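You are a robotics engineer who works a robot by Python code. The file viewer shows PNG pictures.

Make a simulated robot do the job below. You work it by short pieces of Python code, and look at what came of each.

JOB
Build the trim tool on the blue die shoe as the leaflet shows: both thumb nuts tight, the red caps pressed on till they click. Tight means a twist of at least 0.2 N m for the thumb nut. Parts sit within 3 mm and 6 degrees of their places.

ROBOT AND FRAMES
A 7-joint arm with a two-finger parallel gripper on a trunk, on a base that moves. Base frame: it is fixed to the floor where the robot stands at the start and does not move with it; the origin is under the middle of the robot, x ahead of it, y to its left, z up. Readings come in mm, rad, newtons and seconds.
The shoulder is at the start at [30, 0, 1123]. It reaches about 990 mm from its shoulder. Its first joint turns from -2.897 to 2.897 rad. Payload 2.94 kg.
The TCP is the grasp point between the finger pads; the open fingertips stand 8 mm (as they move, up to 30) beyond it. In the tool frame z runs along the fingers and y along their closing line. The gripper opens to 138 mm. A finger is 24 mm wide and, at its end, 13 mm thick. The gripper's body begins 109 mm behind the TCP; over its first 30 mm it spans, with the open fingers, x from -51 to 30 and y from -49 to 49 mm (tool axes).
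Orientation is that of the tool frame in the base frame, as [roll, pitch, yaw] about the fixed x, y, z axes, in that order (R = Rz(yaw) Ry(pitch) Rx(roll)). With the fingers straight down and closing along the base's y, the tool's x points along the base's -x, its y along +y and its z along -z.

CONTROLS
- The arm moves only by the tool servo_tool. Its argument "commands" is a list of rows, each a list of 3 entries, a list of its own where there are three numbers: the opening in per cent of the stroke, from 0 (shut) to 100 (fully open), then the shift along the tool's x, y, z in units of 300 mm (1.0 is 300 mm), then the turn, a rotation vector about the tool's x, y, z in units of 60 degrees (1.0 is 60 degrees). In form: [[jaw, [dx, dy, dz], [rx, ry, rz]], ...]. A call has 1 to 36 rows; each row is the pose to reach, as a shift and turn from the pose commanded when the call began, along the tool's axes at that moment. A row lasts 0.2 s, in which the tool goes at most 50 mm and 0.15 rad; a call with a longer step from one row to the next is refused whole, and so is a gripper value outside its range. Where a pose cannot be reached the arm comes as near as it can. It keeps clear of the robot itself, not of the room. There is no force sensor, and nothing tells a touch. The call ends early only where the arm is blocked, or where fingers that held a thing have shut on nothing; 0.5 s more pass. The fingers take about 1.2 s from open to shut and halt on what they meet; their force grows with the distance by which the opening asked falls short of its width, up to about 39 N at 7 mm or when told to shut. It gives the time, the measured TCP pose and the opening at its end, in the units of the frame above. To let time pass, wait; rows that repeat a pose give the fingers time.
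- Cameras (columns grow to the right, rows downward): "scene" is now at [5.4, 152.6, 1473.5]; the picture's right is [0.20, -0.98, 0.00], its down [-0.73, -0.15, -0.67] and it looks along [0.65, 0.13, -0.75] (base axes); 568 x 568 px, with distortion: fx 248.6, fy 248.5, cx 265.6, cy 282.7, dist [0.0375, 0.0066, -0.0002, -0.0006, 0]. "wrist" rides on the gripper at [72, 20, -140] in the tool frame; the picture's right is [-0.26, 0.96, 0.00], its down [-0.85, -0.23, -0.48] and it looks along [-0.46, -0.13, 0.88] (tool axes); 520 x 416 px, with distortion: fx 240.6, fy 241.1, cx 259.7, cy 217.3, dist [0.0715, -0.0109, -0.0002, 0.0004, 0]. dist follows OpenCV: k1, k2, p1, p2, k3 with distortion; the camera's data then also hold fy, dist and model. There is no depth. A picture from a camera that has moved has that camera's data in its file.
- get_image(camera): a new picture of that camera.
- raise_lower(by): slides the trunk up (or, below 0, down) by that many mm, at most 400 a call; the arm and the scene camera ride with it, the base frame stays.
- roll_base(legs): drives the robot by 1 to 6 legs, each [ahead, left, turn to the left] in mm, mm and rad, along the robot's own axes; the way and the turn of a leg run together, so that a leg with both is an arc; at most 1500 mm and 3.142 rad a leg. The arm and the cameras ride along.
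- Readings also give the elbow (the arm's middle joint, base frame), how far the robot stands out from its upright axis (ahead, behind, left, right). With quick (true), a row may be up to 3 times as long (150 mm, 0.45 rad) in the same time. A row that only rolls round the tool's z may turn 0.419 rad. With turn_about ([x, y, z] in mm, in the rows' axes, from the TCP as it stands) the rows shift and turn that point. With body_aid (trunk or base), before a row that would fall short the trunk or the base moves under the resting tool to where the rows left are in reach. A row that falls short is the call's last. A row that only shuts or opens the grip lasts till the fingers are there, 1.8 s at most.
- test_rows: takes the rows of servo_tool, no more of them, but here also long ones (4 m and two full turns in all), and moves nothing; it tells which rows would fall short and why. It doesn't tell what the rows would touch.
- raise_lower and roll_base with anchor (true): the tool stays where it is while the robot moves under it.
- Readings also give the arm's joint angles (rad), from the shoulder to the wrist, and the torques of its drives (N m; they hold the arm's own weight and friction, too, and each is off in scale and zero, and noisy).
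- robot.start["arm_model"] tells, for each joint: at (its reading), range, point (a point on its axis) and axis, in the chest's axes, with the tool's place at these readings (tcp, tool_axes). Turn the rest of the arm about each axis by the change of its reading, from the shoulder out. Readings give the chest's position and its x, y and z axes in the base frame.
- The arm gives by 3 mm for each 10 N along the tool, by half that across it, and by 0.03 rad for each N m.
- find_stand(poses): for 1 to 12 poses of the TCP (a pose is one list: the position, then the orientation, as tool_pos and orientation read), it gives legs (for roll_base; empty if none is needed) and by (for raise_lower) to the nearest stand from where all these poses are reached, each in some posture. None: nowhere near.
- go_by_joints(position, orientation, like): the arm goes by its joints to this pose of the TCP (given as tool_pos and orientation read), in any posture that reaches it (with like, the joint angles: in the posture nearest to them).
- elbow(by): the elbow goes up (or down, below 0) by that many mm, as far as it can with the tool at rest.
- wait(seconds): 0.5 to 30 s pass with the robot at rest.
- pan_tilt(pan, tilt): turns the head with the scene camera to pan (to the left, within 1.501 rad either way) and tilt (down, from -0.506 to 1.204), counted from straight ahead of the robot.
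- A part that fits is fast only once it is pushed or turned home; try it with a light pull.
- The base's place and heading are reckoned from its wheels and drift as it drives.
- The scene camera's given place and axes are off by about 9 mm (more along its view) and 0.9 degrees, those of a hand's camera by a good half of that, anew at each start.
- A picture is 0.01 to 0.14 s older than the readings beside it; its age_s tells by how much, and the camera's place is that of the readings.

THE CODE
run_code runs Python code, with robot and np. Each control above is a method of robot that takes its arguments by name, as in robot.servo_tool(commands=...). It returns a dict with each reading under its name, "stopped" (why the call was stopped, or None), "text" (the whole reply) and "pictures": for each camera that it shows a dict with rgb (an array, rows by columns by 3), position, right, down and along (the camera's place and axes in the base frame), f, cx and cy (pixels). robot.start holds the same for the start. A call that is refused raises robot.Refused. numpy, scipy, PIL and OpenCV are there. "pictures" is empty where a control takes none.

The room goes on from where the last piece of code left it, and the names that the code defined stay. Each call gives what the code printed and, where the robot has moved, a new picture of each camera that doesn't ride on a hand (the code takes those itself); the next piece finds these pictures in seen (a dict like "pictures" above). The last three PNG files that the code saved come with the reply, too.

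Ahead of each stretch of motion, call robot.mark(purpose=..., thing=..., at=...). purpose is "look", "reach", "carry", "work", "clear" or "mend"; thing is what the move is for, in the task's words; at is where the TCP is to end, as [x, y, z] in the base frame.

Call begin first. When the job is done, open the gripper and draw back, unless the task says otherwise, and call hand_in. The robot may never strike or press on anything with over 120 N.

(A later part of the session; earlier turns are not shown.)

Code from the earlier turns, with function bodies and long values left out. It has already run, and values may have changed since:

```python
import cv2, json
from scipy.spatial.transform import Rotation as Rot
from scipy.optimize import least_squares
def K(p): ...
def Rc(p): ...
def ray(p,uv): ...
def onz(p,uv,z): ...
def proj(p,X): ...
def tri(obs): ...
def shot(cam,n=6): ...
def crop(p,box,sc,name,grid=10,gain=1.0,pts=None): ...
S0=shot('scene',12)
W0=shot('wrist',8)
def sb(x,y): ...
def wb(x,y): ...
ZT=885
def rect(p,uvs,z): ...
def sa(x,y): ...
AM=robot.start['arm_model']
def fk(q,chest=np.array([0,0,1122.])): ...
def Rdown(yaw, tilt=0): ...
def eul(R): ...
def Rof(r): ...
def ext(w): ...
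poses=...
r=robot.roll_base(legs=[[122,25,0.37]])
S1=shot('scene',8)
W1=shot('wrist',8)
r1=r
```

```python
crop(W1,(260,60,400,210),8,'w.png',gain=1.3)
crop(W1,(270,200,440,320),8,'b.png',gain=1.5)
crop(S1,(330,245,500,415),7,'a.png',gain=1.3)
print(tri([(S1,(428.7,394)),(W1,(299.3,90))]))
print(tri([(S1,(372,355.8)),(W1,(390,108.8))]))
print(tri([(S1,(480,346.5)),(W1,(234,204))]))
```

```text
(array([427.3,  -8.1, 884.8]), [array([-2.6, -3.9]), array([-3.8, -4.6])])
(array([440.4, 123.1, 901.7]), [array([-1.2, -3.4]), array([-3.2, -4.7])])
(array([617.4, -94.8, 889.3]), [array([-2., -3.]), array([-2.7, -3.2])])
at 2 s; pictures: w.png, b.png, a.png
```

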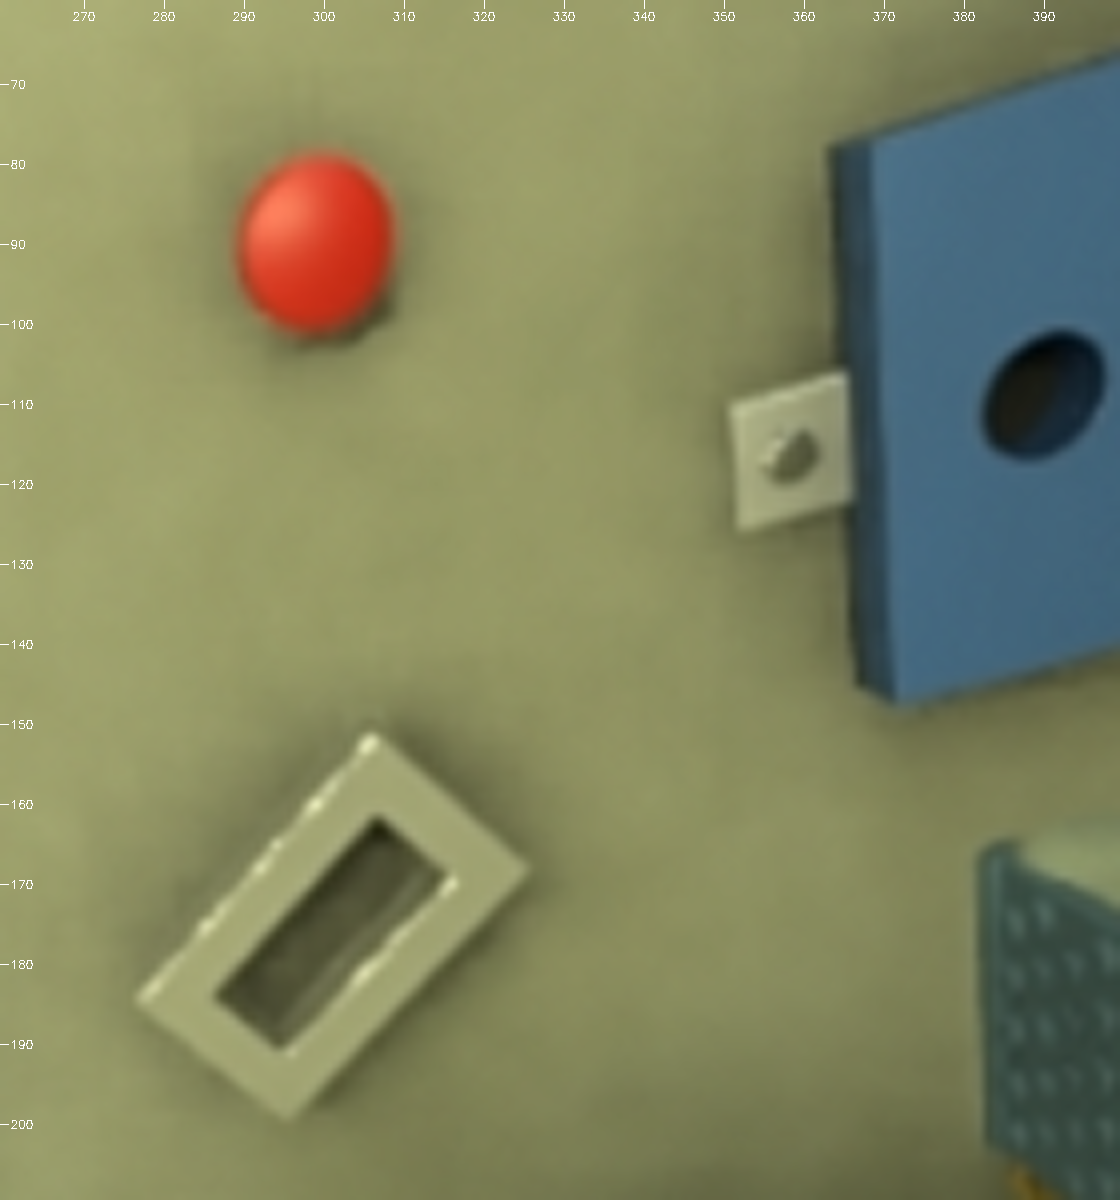

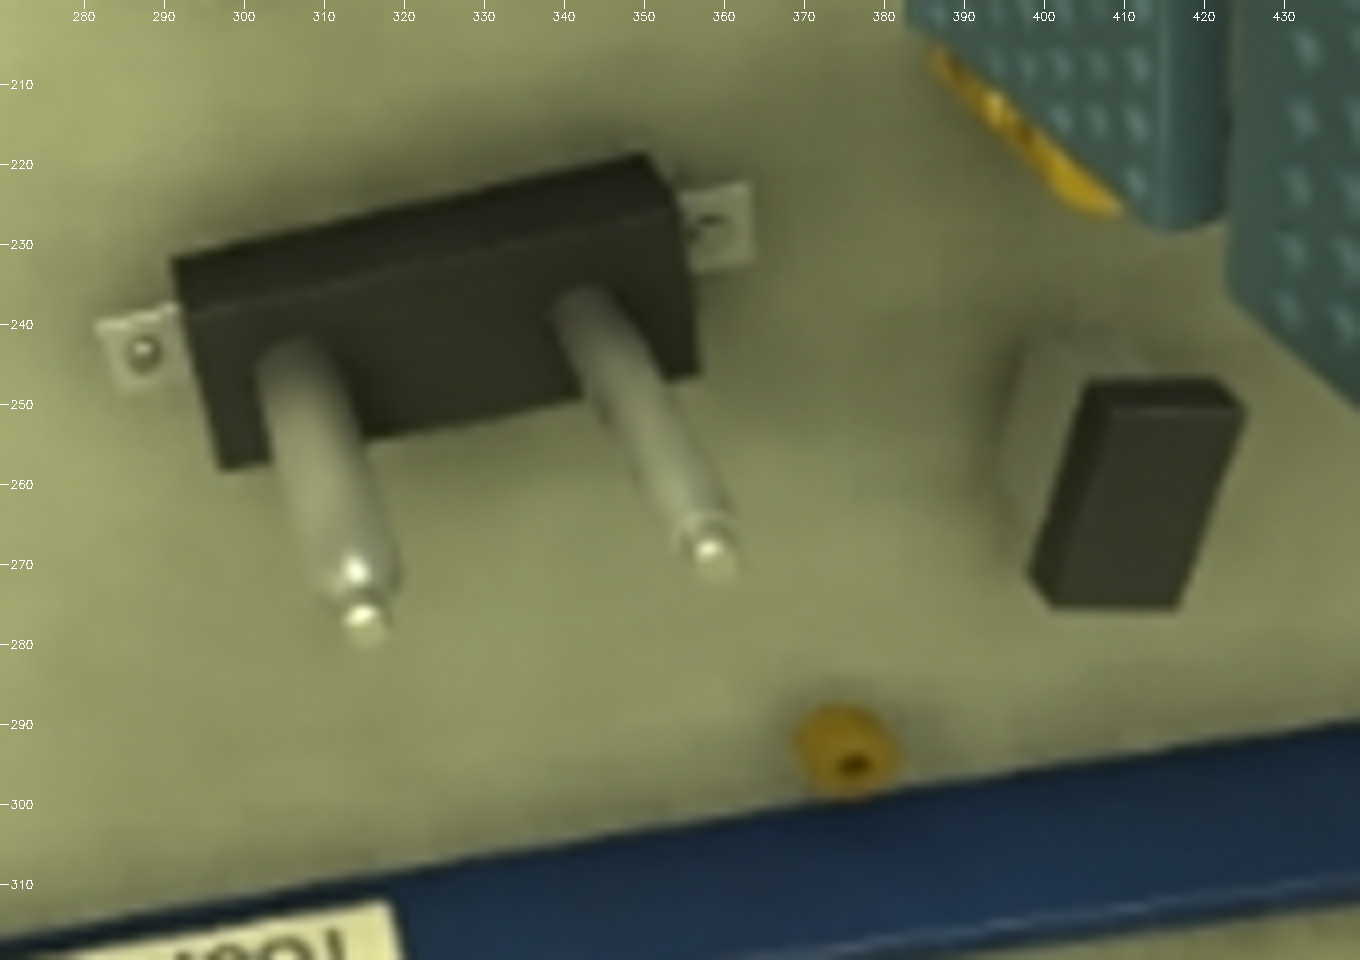

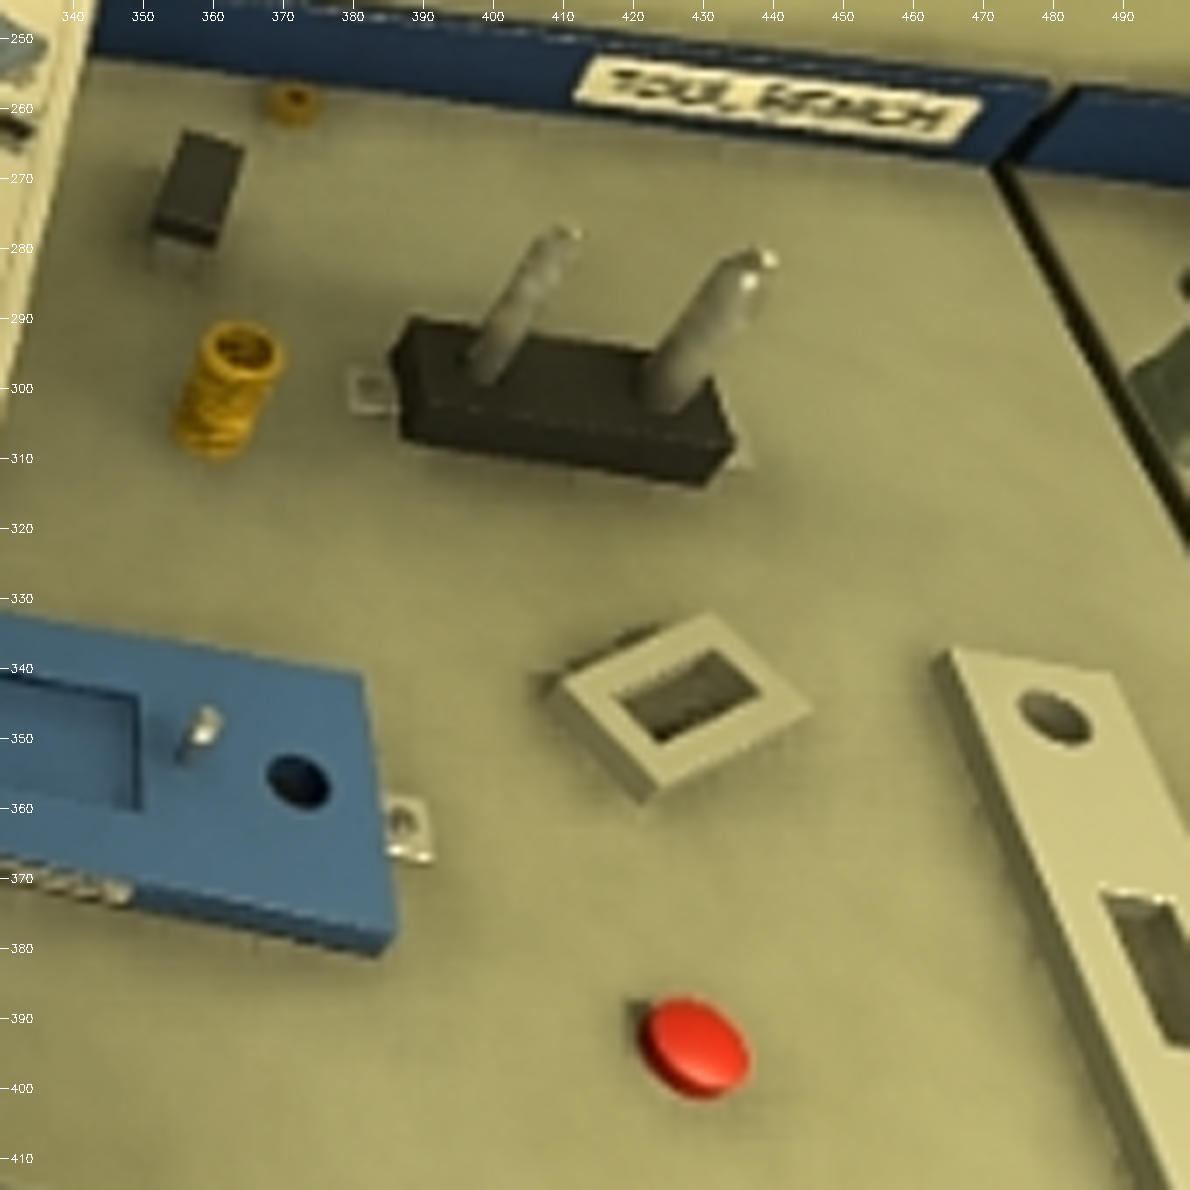

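```python
np.set_printoptions(precision=4,suppress=True,linewidth=160)
for W,r_ in((W0,robot.start),(W1,r1)):
    R=Rof(r_); print(R.T@(W['position']-np.array(r_['tool_pos']))); print((R.T@Rc(W)).T)
g=robot.get_image(camera='wrist'); print(g['text']); print(g.keys())
print(S1['position'],S1['right'],S1['down'],S1['along'])
from scipy.spatial.transform import Slerp
from scipy.ndimage import gaussian_filter1d
ST={'p':np.array(r1['tool_pos'],float),'R':Rdown(np.degrees(0.357)),'w':138.0,'r':r1}
LOG=[]
def rows_of(poses):
    rows=[]
    for p,R,w in poses:
        d=ST['R'].T@(np.array(p)-ST['p'])/300; rv=Rot.from_matrix(ST['R'].T@R).as_rotvec()/(np.pi/3)
        rows.append([float(np.clip(w/138*100,0,100)),[float(x) for x in d],[float(x) for x in rv]])
    return rows
def yawof(R): return np.degrees(np.arctan2(-R[0,1],R[1,1]))
def run(poses,quiet=False,**kw):
    r=robot.servo_tool(commands=rows_of(poses),**kw)
    ST['p'],ST['R'],ST['w']=np.array(poses[-1][0],float),poses[-1][1],poses[-1][2]; ST['r']=r
    e=np.array(r['tool_pos'])-ST['p']; er=Rot.from_matrix(Rof(r)@ST['R'].T).as_rotvec()
    LOG.append((ST['p'].copy(),ST['R'].copy(),ST['w'],r))
    if not quiet: print('t',r['time_s'],'pos',r['tool_pos'],'yaw %.2f'%yawof(Rof(r)),'err',np.round(e,1),'rot',np.round(er,4),'w',r['gripper_width'],'\n   q',r['joint angles'],'tq',r['joint torques'],'chest',r['chest position'])
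    if r['stopped']: print('STOPPED',r['stopped']); print(r['text'])
    return r
def plan(wps,v=42,om=0.13,blend=25,ramp=2.0):
    # wps: (pos,R,w); rounded corners, eased ends
    P=[ST['p']]+[np.array(w[0],float) for w in wps]; Rs=[ST['R']]+[w[1] for w in wps]; Ws=[ST['w']]+[w[2] for w in wps]
    d=[max(np.linalg.norm(P[i+1]-P[i])/v,Rot.from_matrix(Rs[i].T@Rs[i+1]).magnitude()/om,1e-3) for i in range(len(wps))]
    s=np.r_[0,np.cumsum(d)]; N=1000; ss=np.linspace(0,s[-1],N)
    PP=np.array([np.interp(ss,s,np.array(P)[:,k]) for k in range(3)]).T
    if len(wps)>1 and blend>0:
        sg=min(blend/v/s[-1]*N*0.6,N/5); E=np.r_[2*PP[0]-PP[:0:-1],PP,2*PP[-1]-PP[-2::-1]]
        PP=gaussian_filter1d(E,sg,axis=0,truncate=2.5)[N-1:2*N-1]
    sl=Slerp(s,Rot.from_matrix(np.array(Rs)))
    n=max(int(np.ceil(s[-1]+ramp)),2)
    t=np.arange(n)+.5; vel=np.minimum(1,np.minimum(t,n-t)/max(ramp,1e-6)); u=np.clip(np.cumsum(vel)/vel.sum()*s[-1],0,s[-1])
    out=[(np.array([np.interp(x,ss,PP[:,k]) for k in range(3)]),sl(x).as_matrix(),float(Ws[min(np.searchsorted(s,x-1e-9),len(Ws)-1)])) for x in u]
    out[-1]=(P[-1],Rs[-1],Ws[-1]); return out
def go(wps,test=False,**kw):
    ps=plan(wps,**kw)
    if test: print(len(ps),robot.test_rows(commands=rows_of(ps))['text']); return ps
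    return run(ps)
def grip(w,n=1): return run([(ST['p'],ST['R'],w)]*n)
WS={}
def wshot(name,n=6,show=True):
    p=shot('wrist',n); p['tp']=np.array(ST['r']['tool_pos']); p['tR']=Rof(ST['r']); p['w']=ST['r']['gripper_width']; p['cp']=ST['p'].copy(); p['cR']=ST['R'].copy(); p['q']=ST['r']['joint angles']; WS[name]=p
    if show: crop(p,(0,0,520,416),2.5,'w.png',grid=20,gain=1.3)
    return p
W1=wshot('W1',show=False)
_=go([([535,5,1050],Rdown(-20),66)],test=True)
```

```text
[  71.669    19.597  -139.7884]
[[-0.2636  0.9646  0.0002]
 [-0.8479 -0.2316 -0.477 ]
 [-0.4601 -0.1259  0.8789]]
[  72.6648   18.2779 -139.1479]
[[-0.2608  0.9654 -0.0015]
 [-0.8496 -0.2302 -0.4745]
 [-0.4585 -0.1225  0.8802]]
taken
dict_keys(['stopped', 'text', 'taken', 'pictures'])
[  64.3  191.3 1473.4] [ 0.5314 -0.8471  0.    ] [-0.6313 -0.396  -0.6668] [ 0.5649  0.3543 -0.7452]
8 every row is in reach
at 2 s; pictures: scene
```

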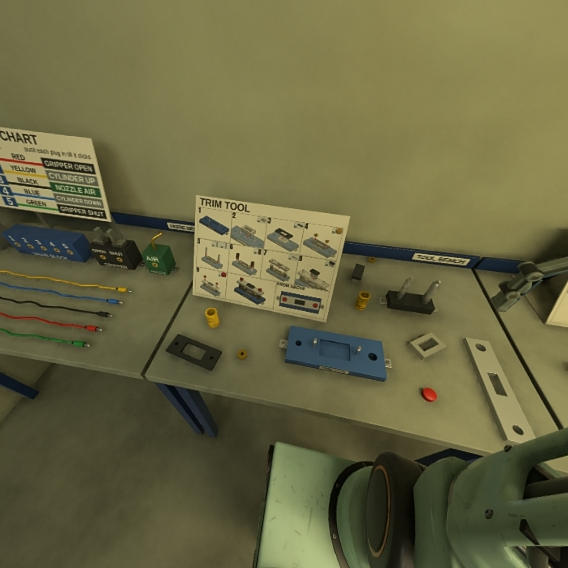

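```python
print(W1['position'],W1['right'],W1['down'],W1['along'])
robot.mark(purpose='reach',thing='die insert',at=[543,17,915])
go([([535,8,1040],Rdown(-20),68)])
W2=wshot('W2')
```

```text
[ 430.8  -59.6 1290.4] [-0.0926  0.9957 -0.001 ] [0.8761 0.082  0.4752] [ 0.4731  0.0431 -0.8799]
t 3.8 pos [534.7, 7.4, 1038.6] yaw -19.92 err [-0.3 -0.6 -1.4] rot [-0.0043  0.0016  0.0015] w 68.0 
   q [0.08, 0.161, -0.436, 2.007, 0.073, 0.99, 0.154] tq [1.51, -7.08, -0.6, -5.57, 0.07, 0.03, 0.01] chest [112.3, 46.0, 1122.9]
at 4 s; pictures: scene, w.png
```

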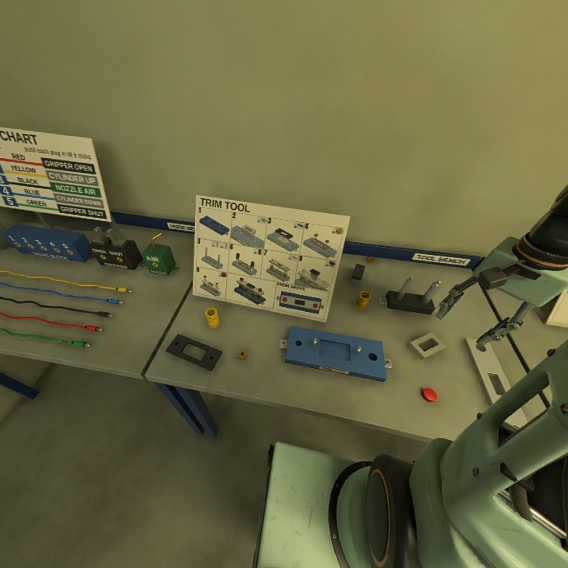

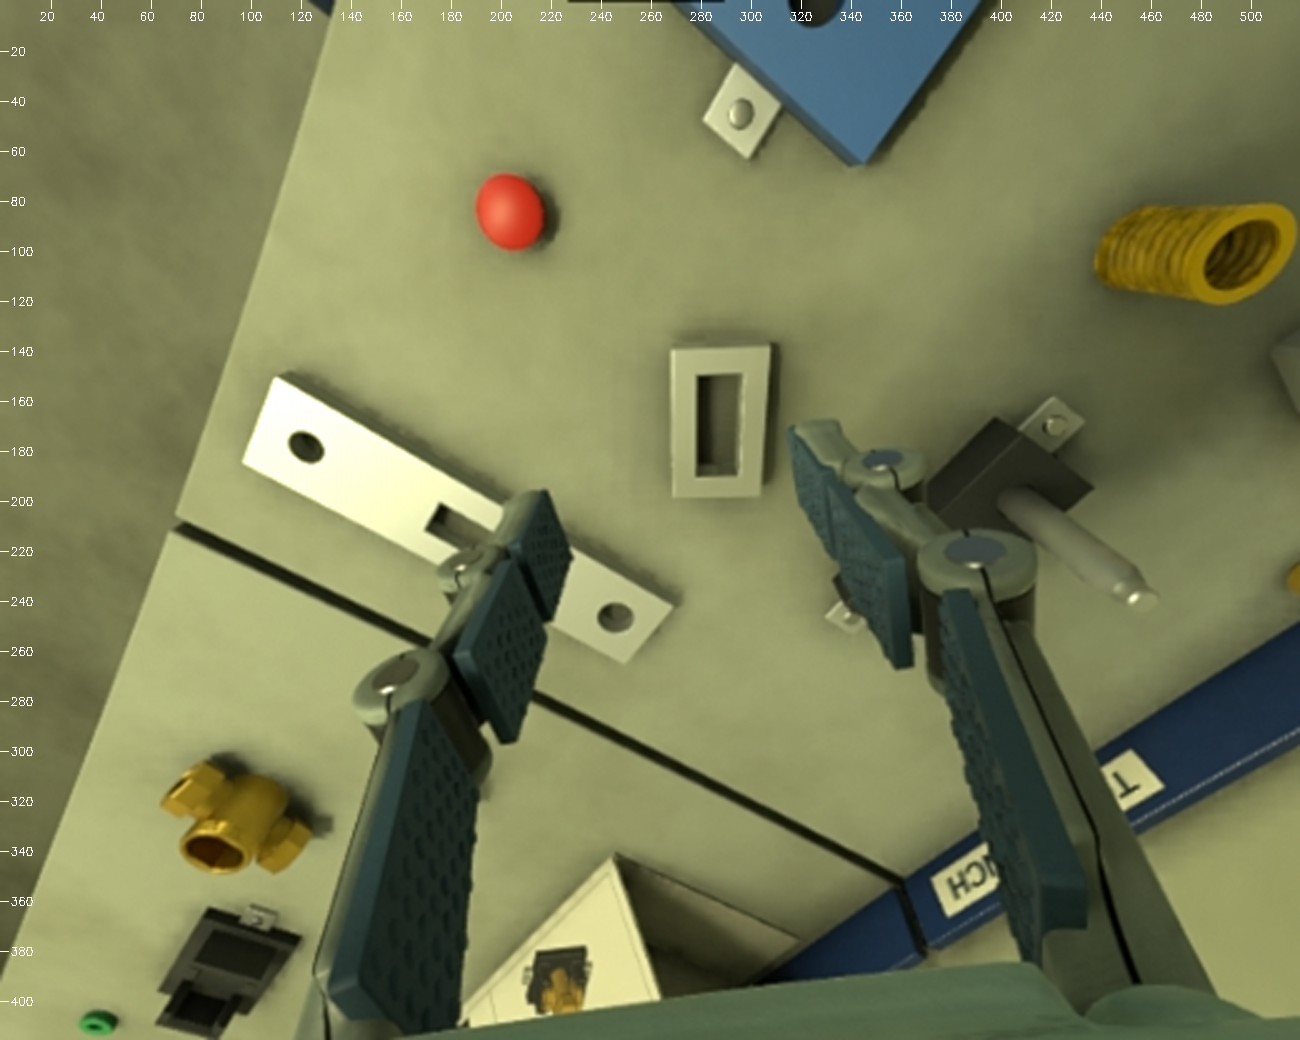

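```python
from scipy.ndimage import map_coordinates, gaussian_filter
def prep(p):
    if 'sm' not in p:
        from scipy.ndimage import spline_filter
        p['sm']=[spline_filter(gaussian_filter(p['rgbf'][:,:,c].astype(float),0.4),3) for c in range(3)]
    return p['sm']
def edge_search(p,uv,nrm,rng=2.5,wt=None,pol=0):
    sm=prep(p); ts=np.arange(-rng-.5,rng+.51,0.1)
    Q=uv[:,None,:]+ts[None,:,None]*nrm[:,None,:]
    V=np.array([map_coordinates(c,[Q[...,1],Q[...,0]],order=3,prefilter=False,mode='nearest') for c in sm])
    D=V[:,:,10:]-V[:,:,:-10]; tt=ts[5:-5]
    if wt is None and pol==0: G=np.sqrt((D**2).sum(0))
    else:
        G=np.tensordot(np.array(wt if wt is not None else [.58,.58,.58]),D,1); G=np.abs(G) if pol==0 else G*pol
    k=G.argmax(1); g=G.max(1); H,Wd=sm[0].shape
    E=uv+tt[k][:,None]*nrm
    ok=(k>0)&(k<len(tt)-1)&(g>7)&(E[:,0]>2)&(E[:,0]<Wd-3)&(E[:,1]>2)&(E[:,1]<H-3)
    return E,g,ok
def und(p,uv): return cv2.undistortPoints(np.array(uv,float).reshape(-1,1,2),K(p),np.array(p['dist'],float),P=K(p))[:,0]
def dis(p,uv):
    uv=np.array(uv,float).reshape(-1,2); n=np.c_[(uv[:,0]-p['cx'])/p['f'],(uv[:,1]-p['cy'])/p['fy'],np.ones(len(uv))]
    return pj(p,n)
def pj(p,Y):
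    x=Y[:,0]/Y[:,2];y=Y[:,1]/Y[:,2];k1,k2,p1,p2,_=p['dist'];r2=np.minimum(x*x+y*y,4);f=1+k1*r2+k2*r2*r2
    return np.c_[p['f']*(x*f+2*p1*x*y+p2*(r2+2*x*x))+p['cx'],p['fy']*(y*f+p1*(r2+2*y*y)+2*p2*x*y)+p['cy']]
def rpoly(p,C,rng=2.0):
    C=np.array(C,float)
    for it in range(2):
        L=[]
        for i in range(len(C)):
            a,b=C[i],C[(i+1)%len(C)];l=np.linalg.norm(b-a);t=(b-a)/l;n=np.array([t[1],-t[0]])
            s=np.linspace(2,l-2,max(int(l),5));uv=a+s[:,None]*t
            E,g,ok=edge_search(p,uv,np.tile(n,(len(s),1)),rng)
            E=und(p,E[ok] if ok.sum()>=4 else uv)
            vx,vy,x0,y0=cv2.fitLine(E.astype(np.float32),cv2.DIST_HUBER,0.2,.01,.01).ravel();L.append(np.array([vy,-vx,vx*y0-vy*x0]))
        C=dis(p,[(lambda h:h[:2]/h[2])(np.cross(L[i-1],L[i])) for i in range(len(C))]);rng=1.2
    return C
def rell(p,c,r,rng=3,wt=None,pol=0):
    th=np.linspace(0,2*np.pi,48,endpoint=False);n=np.c_[np.cos(th),np.sin(th)];uv=np.array(c,float)+r*n
    for it in range(3):
        E,g,ok=edge_search(p,uv,n,rng,wt,pol)
        (cx,cy),(a,b),an=cv2.fitEllipse(E[ok].astype(np.float32));an=np.radians(an);Rm=np.array([[np.cos(an),-np.sin(an)],[np.sin(an),np.cos(an)]])
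        uv=np.array([cx,cy])+np.c_[a/2*np.cos(th),b/2*np.sin(th)]@Rm.T;n=np.c_[b*np.cos(th),a*np.sin(th)]@Rm.T;n/=np.linalg.norm(n,axis=1)[:,None];rng=1.5
    return np.array([cx,cy]),(a,b)
def f25(*xy): return np.array(xy,float).reshape(-1,2)/2.5-.5
def s3(*xy): return np.array(xy,float).reshape(-1,2)/3-.5+[100,180]
IM={'S0':S0,'S1':S1,'W0':W0,'W1':W1,'W2':W2}
OB=[]
def addp(im,name,C):
    C2=rpoly(IM[im],C); print(im,name,np.round(np.linalg.norm(C2-np.array(C),axis=1),1))
    for i,c in enumerate(C2): OB.append((im,name+str(i),c))
def adde(im,name,c,r):
    c2,ab=rell(IM[im],np.ravel(c),r); print(im,name,np.round(c2-np.ravel(c),1),np.round(ab,1)); OB.append((im,name,c2))
# plate corners: near-right, near-left, far-left, far-right
addp('W1','pl',f25(427,204,514,175,630,530,565,546)); addp('W0','pl',[wb(53,522),wb(184,439),wb(461,869),wb(342,926)]); addp('S0','pl',[sb(1269,686),sb(1156,704),sb(925,330),sb(1019,323)])
addp('W2','pl',f25(242,461,276,376,674,605,625,664))
addp('W1','die',f25(767,378,815,422,740,499,692,461)); addp('W2','die',f25(671,348,771,345,761,497,673,497)); addp('S1','die',s3(972,532,928,487,994,459,1038,498)); addp('S0','die',[sb(779,471),sb(706,426),sb(785,354),sb(857,395)])
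for im,c,r_ in[('W1',f25(487,235),6),('W2',f25(306,447),7),('W0',wb(150,531),4.5),('S0',sb(1186,648),3),('S1',s3(1254,749),5)]: adde(im,'hn',c,r_)
for im,c,r_ in[('W1',f25(586,511),5.5),('W2',f25(615,617),7),('W0',wb(377,863),5),('S0',sb(992,357),3),('S1',s3(1142,502),4.5)]: adde(im,'hf',c,r_)
for im,c,r_ in[('W1',f25(976,273),8),('S0',sb(555,546),3.3),('S1',s3(818,530),4.3)]: adde(im,'hR',c,r_)
for im,c,r_ in[('W1',f25(749,226),10.5),('W2',f25(510,212),14)]: adde(im,'cap',c,r_)
for o in OB:
    if o[1].startswith('die'): print(o[0],o[1],np.round(onz(IM[o[0]],o[2],897)))
```

```text
W1 pl [0.3 0.2 0.3 0.8]
W0 pl [0.3 0.1 0.6 0.4]
S0 pl [0.4 0.7 0.5 0.4]
W2 pl [0.7 0.4 0.6 0.3]
W1 die [0.1 0.5 0.8 0.8]
W2 die [0.6 0.5 0.3 0.4]
S1 die [0.9 0.7 0.8 0.8]
S0 die [0.6 0.3 0.5 0.9]
W1 hn [-0.   0.3] [11.1 13.6]
W2 hn [0.2 0.2] [11.3 15.7]
W0 hn [0.1 0.2] [8.  9.7]
S0 hn [-0.1  0.2] [4.4 7.1]
S1 hn [-0.   0.5] [ 6.3 13.1]
W1 hf [0.1 0.2] [10.4 11.6]
W2 hf [0.3 0.3] [11.9 14.4]
W0 hf [-0.2  0.1] [ 7.6 11.2]
S0 hf [-0.1  0.2] [4.3 7.1]
S1 hf [0.1 0.2] [ 5.9 11.5]
W1 hR [0.1 0.3] [13. 18.]
S0 hR [-0.   0.2] [5.6 7.1]
S1 hR [0.  0.1] [6.8 9.6]
W1 cap [0.3 1.2] [18.9 24.2]
W2 cap [-0.3  0.1] [25.7 31.1]
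W1 die0 [515.  23. 897.]
W1 die1 [540.  61. 897.]
W1 die2 [601.  20. 897.]
W1 die3 [576. -18. 897.]
W2 die0 [522.  27. 897.]
W2 die1 [546.  64. 897.]
W2 die2 [608.  24. 897.]
W2 die3 [582. -13. 897.]
S1 die0 [500.  12. 897.]
S1 die1 [525.  49. 897.]
S1 die2 [585.   9. 897.]
S1 die3 [561. -28. 897.]
S0 die0 [496.  17. 897.]
S0 die1 [520.  54. 897.]
S0 die2 [581.  13. 897.]
S0 die3 [553. -21. 897.]
at 4 s; pictures: none, as the robot has not moved
```

```python
def camfix(p,c):
    R=Rc(p); q=dict(p); q['position']=np.array(p['position'])+R@c[:3]; R2=R@Rot.from_rotvec(c[3:6]/1000).as_matrix()
    q['right'],q['down'],q['along']=R2.T; q['R']=R2; return q
def P2(q,X): return pj(q,(np.atleast_2d(X)-q['position'])@q['R'])
def ba0():
    names=sorted(set(o[1] for o in OB)); X0=[]
    for n in names: X0.append(tri([(IM[o[0]],o[2]) for o in OB if o[1]==n])[0])
    x0=np.r_[np.zeros(15),np.ravel(X0)]
    def f(x):
        X=x[15:].reshape(-1,3);res=[x[:3]/4,x[3:6]/7,x[6:9]/7,x[9:12]/12,x[12:14]/4,x[14:15]/10]
        cams={k:camfix(p,x[:6] if k[0]=='W' else x[6:12]) for k,p in IM.items()}
        for im,n,uv in OB:
            Y=X[names.index(n)]
            if im in('W0','S0'): Y=Rot.from_rotvec([0,0,x[14]/1000]).apply(Y)+np.r_[x[12:14],0]
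            res.append((P2(cams[im],Y)[0]-uv)/0.25)
        for grp in(['pl0','pl1','pl2','pl3','hn','hf'],['die0','die1','die2','die3']):
            z=X[[names.index(n) for n in grp],2];res.append((z-z.mean())/0.3)
        return np.concatenate(res)
    s=least_squares(f,x0,loss='soft_l1'); sd=np.sqrt(np.diag(np.linalg.inv(s.jac.T@s.jac)))
    print('cost',s.cost,len(s.fun));print(np.round(s.x[:15],1));print(np.round(sd[:15],1))
    for i,n in enumerate(names): print(n,np.round(s.x[15+3*i:18+3*i],1),np.round(sd[15+3*i:18+3*i],1))
    return s.x,dict(zip(names,s.x[15:].reshape(-1,3)))
x,PT=ba0()
D=np.array([PT['die%d'%i] for i in range(4)]);e=np.roll(D,-1,0)-D;print(D.mean(0),np.linalg.norm(e,axis=1),np.degrees(np.arctan2(e[:,1],e[:,0])))
```

```text
cost 14.67595625622338 119
[ -3.9   6.4   5.7   2.8 -11.6  -9.6  -2.5  -9.5  -0.2   8.5  -1.1  -2.1   0.9  -1.3   6.5]
[2.  3.6 5.9 3.8 4.4 6.7 4.4 6.3 5.1 3.2 5.7 6.5 1.8 2.  1.9]
cap [441.1 -10.4 883.4] [1.5 1.3 7.6]
die0 [524.2  15.3 887.2] [1.1 0.8 7.4]
die1 [549.5  53.7 887.2] [1.2 0.8 7.4]
die2 [612.2  12.4 887.3] [0.9 0.7 7.4]
die3 [586.6 -25.6 887.2] [0.8 0.7 7.4]
hR [454.1 123.8 890.9] [1.9 1.4 7.3]
hf [634.3 -98.4 882.2] [0.8 0.8 7.4]
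hn [ 460.7 -164.7  882.2] [1.5 1.4 7.4]
pl0 [ 448.1 -198.2  882.1] [1.7 1.5 7.4]
pl1 [ 429.1 -148.3  882.1] [1.5 1.6 7.4]
pl2 [647.  -65.1 882.1] [0.7 0.8 7.4]
pl3 [ 666.  -114.8  882.1] [0.9 0.9 7.4]
[568.1273  13.9516 887.2168] [46.0399 75.0612 45.8311 74.5917] [  56.6092  -33.3742 -123.9783  146.7882]
at 4 s; pictures: none, as the robot has not moved
```

```python
robot.mark(purpose='reach',thing='die insert',at=[567,14,908])
go([([565,14,960],Rdown(-33.5),68)])
W3=wshot('W3');IM['W3']=W3
crop(W1,(350,150,450,250),10,'a.png',gain=1.5)
crop(W1,(110,200,210,300),10,'b.png',gain=1.5)
```

```text
t 5.3 pos [565.4, 13.0, 960.5] yaw -33.27 err [ 0.4 -1.   0.5] rot [-0.0066  0.002   0.0041] w 68.0 
   q [0.093, 0.367, -0.429, 2.004, 0.199, 0.813, 0.305] tq [1.31, -10.17, -0.83, -4.75, 0.04, -0.17, -0.02] chest [112.4, 45.8, 1122.9]
at 5 s; pictures: scene, w.png, a.png, b.png
```

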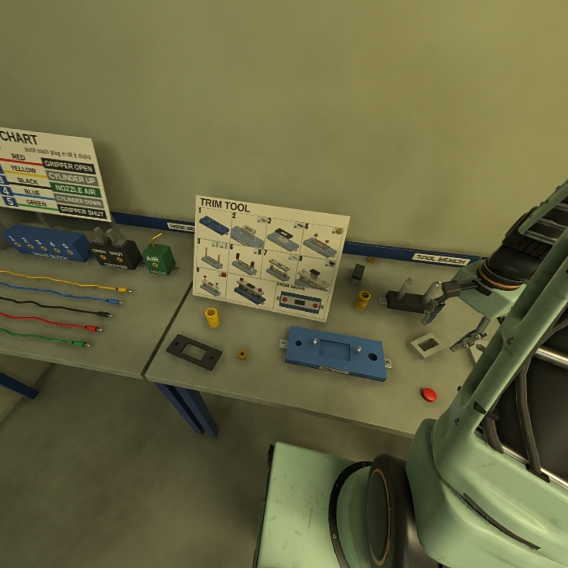

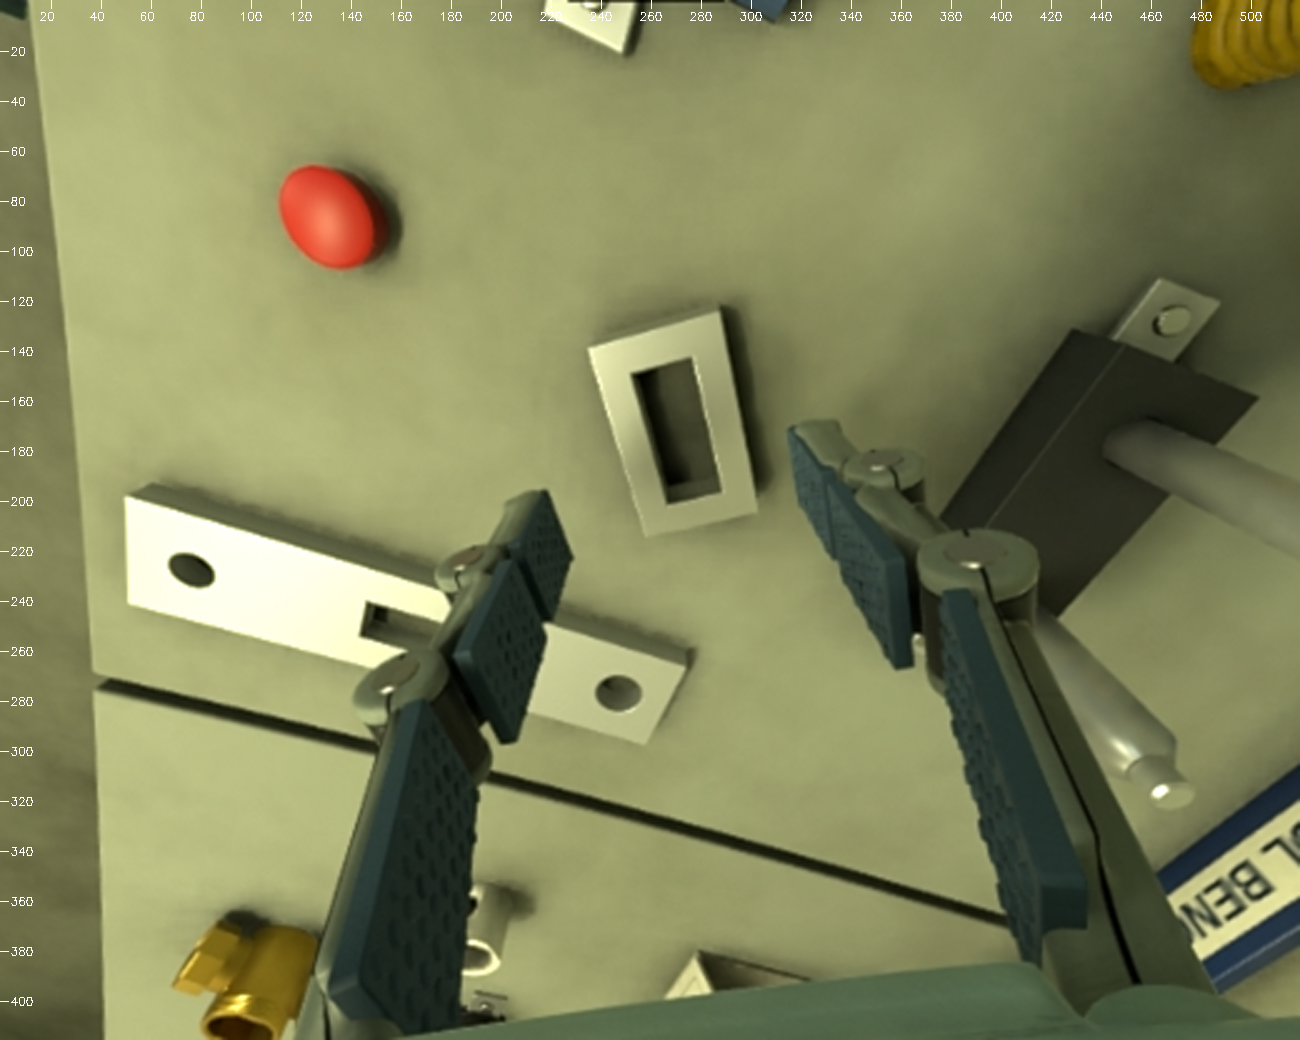

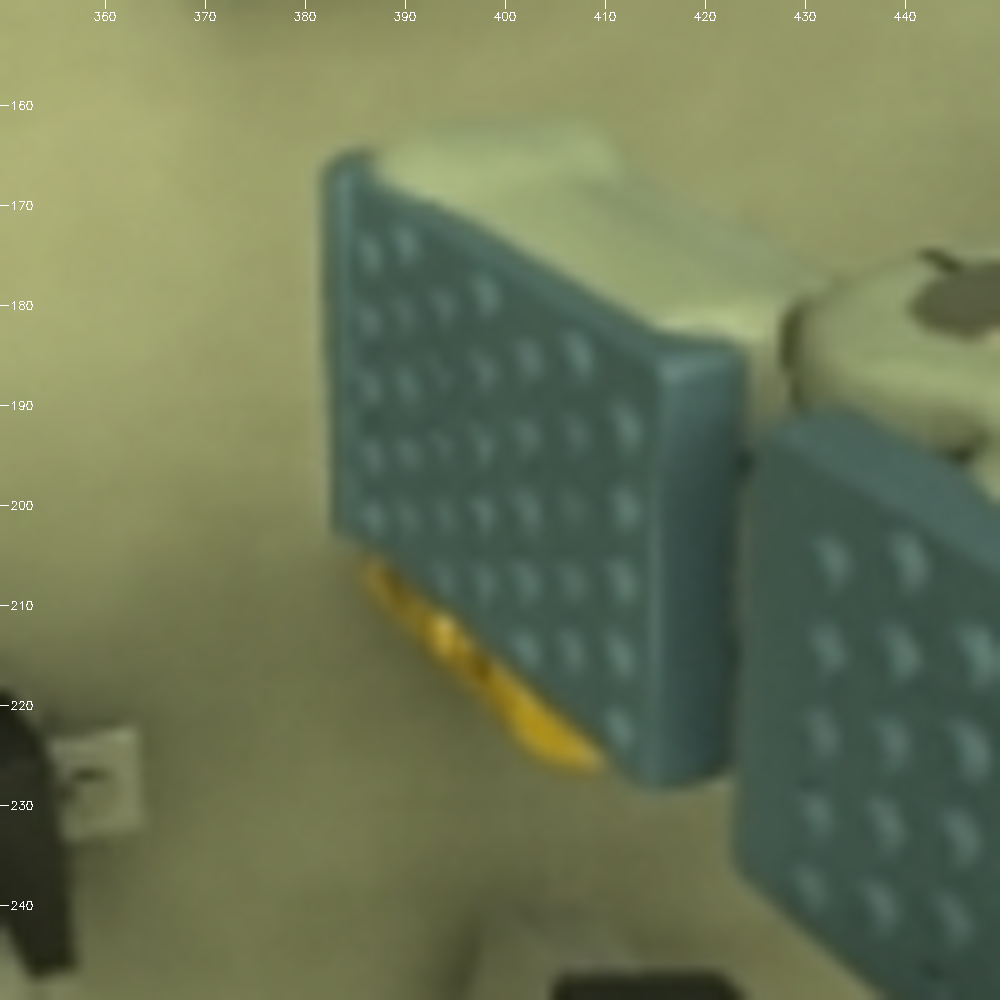

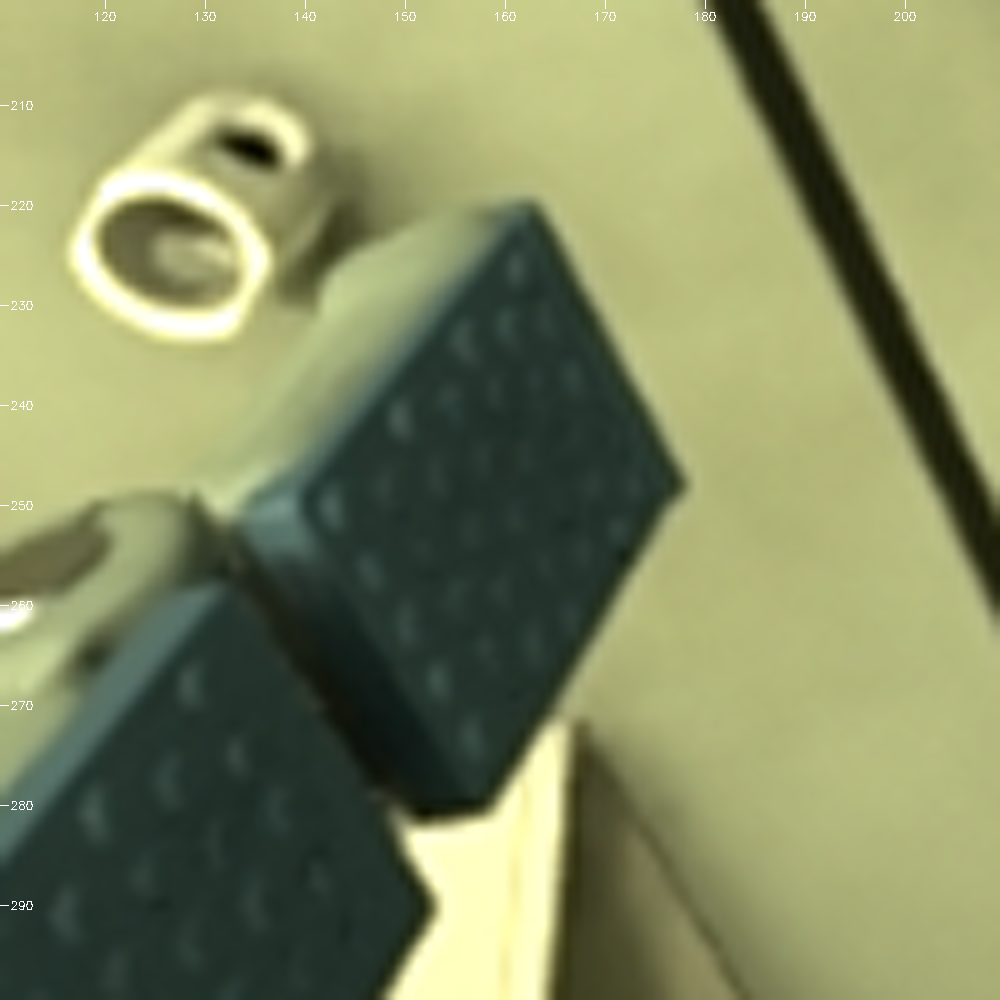

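```python
addp('W3','die',f25(587,348,720,310,757,512,646,536)); addp('W3','pl',f25(128,603,125,495,687,664,646,744))
adde('W3','hn',f25(191,569),8);adde('W3','hf',f25(618,693),8.5)
x,PT=ba0()
D=np.array([PT['die%d'%i] for i in range(4)]);e=np.roll(D,-1,0)-D;print(D.mean(0),np.linalg.norm(e,axis=1),np.degrees(np.arctan2(e[:,1],e[:,0])))
for k,W in WS.items(): print(k,W['tR'].T@(W['position']-W['tp']),Rot.from_matrix(W['tR'].T@Rc(W)).as_rotvec())
crop(W3,(190,150,350,260),9,'a.png',gain=1.5)
```

```text
W3 die [0.2 0.3 0.9 0.8]
W3 pl [0.3 0.4 1.3 0.5]
W3 hn [0.3 0.5] [12.4 20. ]
W3 hf [0.3 0.2] [14.3 18.4]
cost 52.76279187491501 139
[ -9.2   2.9   3.2   0.9  -1.9 -14.4  -9.2  -2.2  -9.8  10.4  -4.  -10.3   1.5   2.6   9.2]
[1.4 2.6 4.5 3.1 3.6 7.1 4.9 4.7 4.9 3.  6.3 6.6 2.  1.8 2.2]
cap [435.7 -12.7 876.4] [1.2 1.4 5.8]
die0 [521.3  14.3 881.8] [0.9 0.9 5.3]
die1 [546.7  53.6 881.8] [1.1 0.9 5.3]
die2 [611.   12.2 881.9] [0.8 0.7 5.3]
die3 [585.4 -26.9 881.8] [0.7 0.7 5.3]
hR [449.3 124.2 885.4] [1.6 1.6 5.3]
hf [ 634.2 -100.3  877.3] [0.7 0.8 5.3]
hn [ 458.2 -168.8  877.2] [1.5 1.2 5.3]
pl0 [ 445.7 -202.8  876.9] [1.7 1.3 5.3]
pl1 [ 426.1 -152.5  877. ] [1.5 1.4 5.3]
pl2 [647.1 -66.3 877.2] [0.7 0.8 5.3]
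pl3 [ 666.5 -116.8  877.3] [0.8 1.  5.3]
[566.0988  13.2845 881.8076] [46.8407 76.5095 46.7314 76.1443] [  57.139   -32.8082 -123.3089  147.2754]
W1 [  72.6648   18.2779 -139.1479] [-0.3477 -0.4514  1.7928]
W2 [  72.8863   20.2814 -139.8946] [-0.3476 -0.4576  1.7934]
W3 [  72.3451   20.09   -139.1804] [-0.3504 -0.4534  1.7931]
at 5 s; pictures: a.png
```

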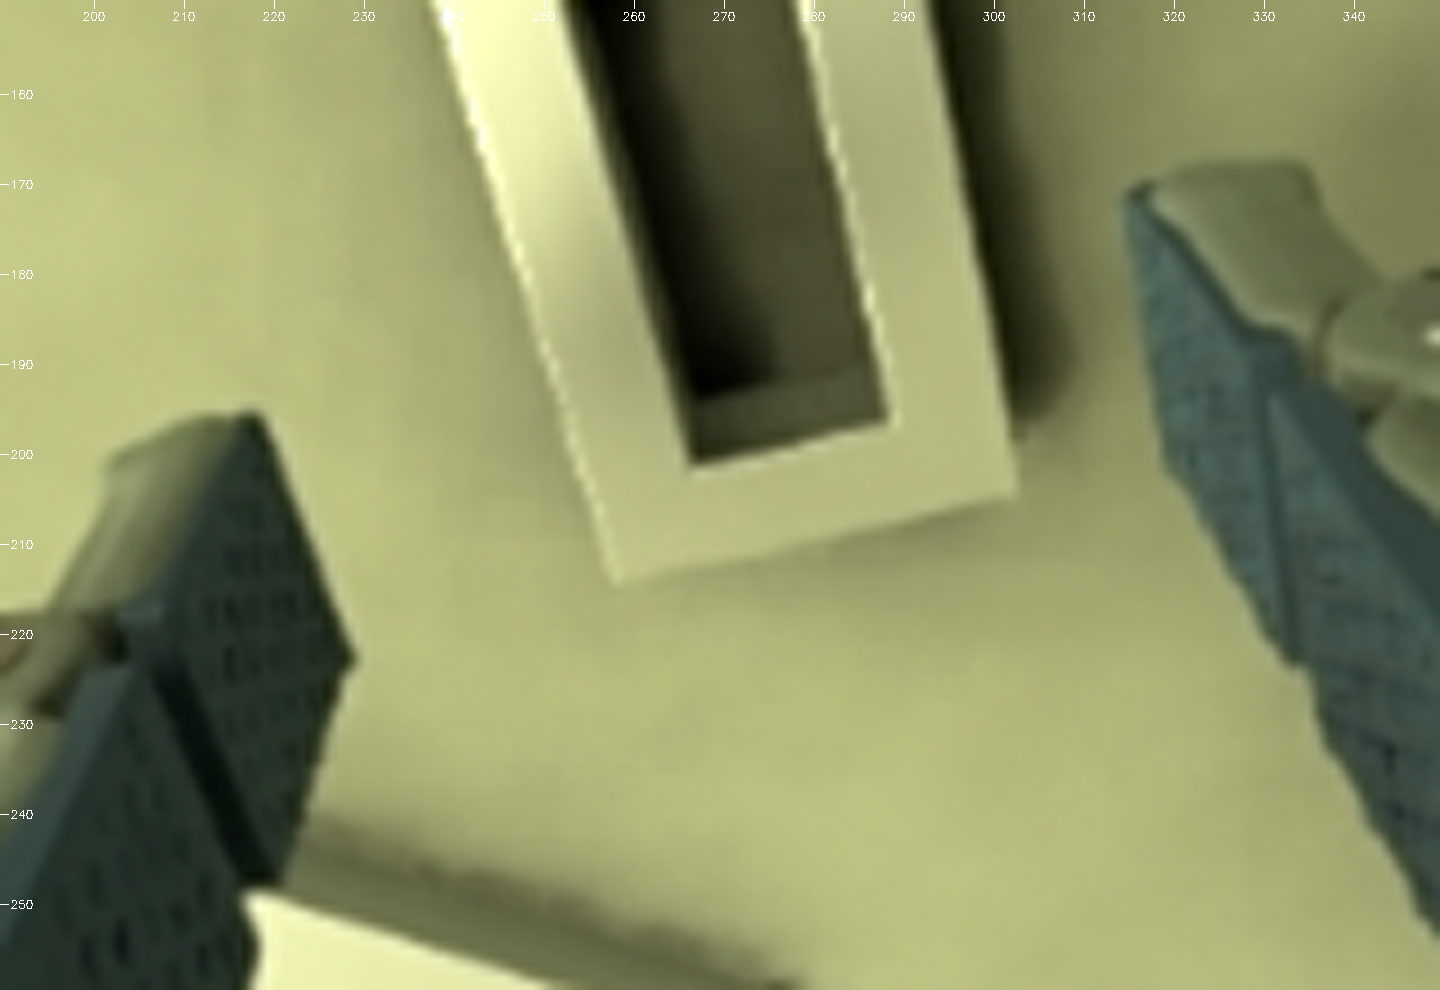

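```python
CH=np.array([112.3,45.8,1122.9]); RB=Rot.from_euler('z',0.3577).as_matrix()
def fkw(q,ch=None):
    p,R,_=fk(q,np.zeros(3)); return (CH if ch is None else np.array(ch))+RB@p,RB@R
MN_t=np.array([72.3,19.8,-139.7]); MN_R=Rot.from_rotvec([-0.3490,-0.4543,1.7935]).as_matrix()
def tool_from_cam(W):
    R=Rc(W)@MN_R.T; return W['position']-R@MN_t,R
for k,W in WS.items():
    pf,Rf=fkw(W['q']); pc,Rcm=tool_from_cam(W)
    rv=lambda R:np.round(Rot.from_matrix(R@W['cR'].T).as_rotvec()*1000,1)
    print(k,'read',np.round(W['tp']-W['cp'],1),rv(W['tR']),'cam',np.round(pc-W['cp'],1),rv(Rcm),'fk',np.round(pf-W['cp'],1),rv(Rf))
FO=[(138.1,1,1,(381.5,165.8)),(138.1,-1,1,(382.8,202.8)),(138.1,1,-1,(163,219)),(138.1,-1,-1,(178.3,247.8)),(68,1,1,(314.2,170.8)),(68,-1,1,(319,201.8)),(68,1,-1,(218.3,195)),(68,-1,-1,(229.2,222.8))]
W0['tp']=np.array(robot.start['tool_pos']);W0['tR']=Rof(robot.start)
def tpose(W):
    pc,Rcm=tool_from_cam(W); return (pc+W['tp'])/2,Rot.from_matrix([Rcm,W['tR']]).mean().as_matrix()
def mount(c): return MN_t+c[:3],Rot.from_rotvec(c[3:6]/1000).as_matrix()@MN_R
def wcam(W,c,d=np.zeros(6),pose=None):
    if pose is None:
        if 'pose' not in W: W['pose']=tpose(W)
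        pose=W['pose']
    p,R=pose; p=p+d[:3]; R=Rot.from_rotvec(d[3:]/1000).as_matrix()@R; t,M=mount(c)
    q=dict(W); q['position']=p+R@t; q['R']=R@M; q['right'],q['down'],q['along']=q['R'].T; q['T']=(p,R); return q
ID=(np.zeros(3),np.eye(3))
def ba1():
    names=sorted(set(o[1] for o in OB)); X0=[tri([(IM[o[0]],o[2]) for o in OB if o[1]==n])[0] for n in names]
    wk=[k for k in IM if k[0]=='W']; o0=17+6*len(wk)
    x0=np.r_[np.zeros(15),26,12,np.zeros(6*len(wk)),np.ravel(X0)]
    def f(x):
        X=x[o0:].reshape(-1,3);res=[x[:3]/4,x[3:6]/7,x[6:9]/7,x[9:12]/12,x[12:14]/4,x[14:15]/10,(x[16:17]-12)/.5,(x[17:o0].reshape(-1,6)/[.35,.35,.35,1.3,1.3,1.3]).ravel()]
        cams={k:(wcam(p,x[:6],x[17+6*wk.index(k):23+6*wk.index(k)]) if k[0]=='W' else camfix(p,x[6:12])) for k,p in IM.items()}
        for im,n,uv in OB:
            Y=X[names.index(n)]
            if im in('W0','S0'): Y=Rot.from_rotvec([0,0,x[14]/1000]).apply(Y)+np.r_[x[12:14],0]
            res.append((P2(cams[im],Y)[0]-uv)/0.25)
        for grp in(['pl0','pl1','pl2','pl3','hn','hf'],['die0','die1','die2','die3']):
            z=X[[names.index(n) for n in grp],2];res.append((z-z.mean())/0.3)
        ct=wcam(W1,x[:6],pose=ID)
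        for w,sx,sy,uv in FO: res.append((P2(ct,[sx*x[16],sy*w/2,8 if w>100 else x[15]])[0]-uv)/0.5)
        return np.concatenate(res)
    s=least_squares(f,x0,loss='soft_l1'); sd=np.sqrt(np.diag(np.linalg.inv(s.jac.T@s.jac)))
    print('cost',s.cost,len(s.fun));print(np.round(s.x[:17],1));print(np.round(sd[:17],1));print(np.round(s.x[17:o0].reshape(-1,6),1));print(np.round(s.fun[-16:],1))
    for i,n in enumerate(names): print(n,np.round(s.x[o0+3*i:o0+3+3*i],1),np.round(sd[o0+3*i:o0+3+3*i],1))
    return s.x,dict(zip(names,s.x[o0:].reshape(-1,3)))
x,PT=ba1()
D=np.array([PT['die%d'%i] for i in range(4)]);e=np.roll(D,-1,0)-D;print(D.mean(0),np.linalg.norm(e,axis=1),np.degrees(np.arctan2(e[:,1],e[:,0])))
```

```text
W1 read [0. 0. 0.] [-2.4 -0.9 -0.4] cam [-0.2 -1.4 -0.7] [-2.3  1.7  0.9] fk [-0.3 -1.8 -0.8] [-2.1 -0.2  1.3]
W2 read [-0.3 -0.6 -1.4] [-4.3  1.6  1.5] cam [-0.7 -0.4 -1.1] [-7.3  1.8  0.7] fk [-0.2 -1.6 -2.3] [-6.6  1.2  1.7]
W3 read [ 0.4 -1.   0.5] [-6.6  2.   4.1] cam [ 0.7 -0.6 -0. ] [-5.9  0.9  4.8] fk [-0.7 -1.9 -0.7] [-5.5  2.3  2.9]
cost 19.85592517915954 180
[-2.8 -6.1  9.  13.   3.  -3.5 -9.2 -2.6  1.9  8.2  0.8 -4.9  1.6  0.3  8.3 27.7 11.9]
[0.4 0.4 0.4 1.9 2.2 2.3 3.5 2.8 2.4 2.8 4.4 3.3 0.9 1.3 2.  0.6 0.1]
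[[ 0.1  0.  -0.1 -0.1  0.4 -0.1]
 [-0.1  0.   0.2 -0.1  0.2  0.4]
 [ 0.5 -0.1 -0.  -0.4 -0.8 -0.1]
 [-0.5  0.  -0.1  0.3  0.2 -0.1]]
[ 0.6 -0.1 -0.2 -0.9  0.  -0.  -0.2  0.1 -0.7  0.3 -0.1  0.8  0.7 -0.5  0.1  0.2]
cap [438.7 -10.  872.8] [0.8 0.6 2.4]
die0 [522.9  16.  876.7] [0.7 0.4 1.2]
die1 [548.3  54.8 876.7] [0.7 0.4 1.2]
die2 [611.8  13.2 876.7] [0.9 0.5 1.2]
die3 [586.1 -25.4 876.7] [0.8 0.5 1.2]
hR [451.8 125.5 880.6] [0.8 0.7 1.6]
hf [634.1 -98.9 872. ] [0.8 0.6 1.1]
hn [ 458.6 -165.8  872.1] [0.7 0.7 1. ]
pl0 [ 446.  -199.5  871.9] [0.7 0.8 1. ]
pl1 [ 426.8 -149.2  871.9] [0.7 0.7 1. ]
pl2 [647.1 -65.2 872. ] [0.8 0.6 1.1]
pl3 [ 666.2 -115.5  872. ] [0.9 0.7 1.1]
[567.2761  14.6527 876.694 ] [46.4032 75.9278 46.357  75.5852] [  56.716   -33.2643 -123.7074  146.7718]
at 5 s; pictures: none, as the robot has not moved
```

```python
CW=x[:6].copy();CS=x[6:12].copy()
c3=wcam(W3,CW,x[35:41]);c1=wcam(W1,CW,x[23:29]);cs1=camfix(S1,CS)
def zat(c,xy,uv):
    s=least_squares(lambda z:P2(c,[xy[0],xy[1],z[0]])[0]-np.ravel(uv),[870.]);return round(s.x[0],1),np.round(s.fun,1)
a=onz(c3,(277,199.2),876.7);print(zat(c3,a,(276.7,192.1)))
print(zat(c3,PT['pl2'],f25(693,648)),zat(c3,PT['pl1'],f25(152,484)))
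crop(c1,(400,40,520,130),11,'a.png',gain=1.8)
crop(cs1,(275,315,395,390),11,'b.png',gain=1.8)
```

```text
(np.float64(859.1), array([-0.5,  0.1]))
(np.float64(858.4), array([-2.9,  0.2])) (np.float64(858.7), array([-0.3, -0.6]))
at 5 s; pictures: a.png, b.png
```

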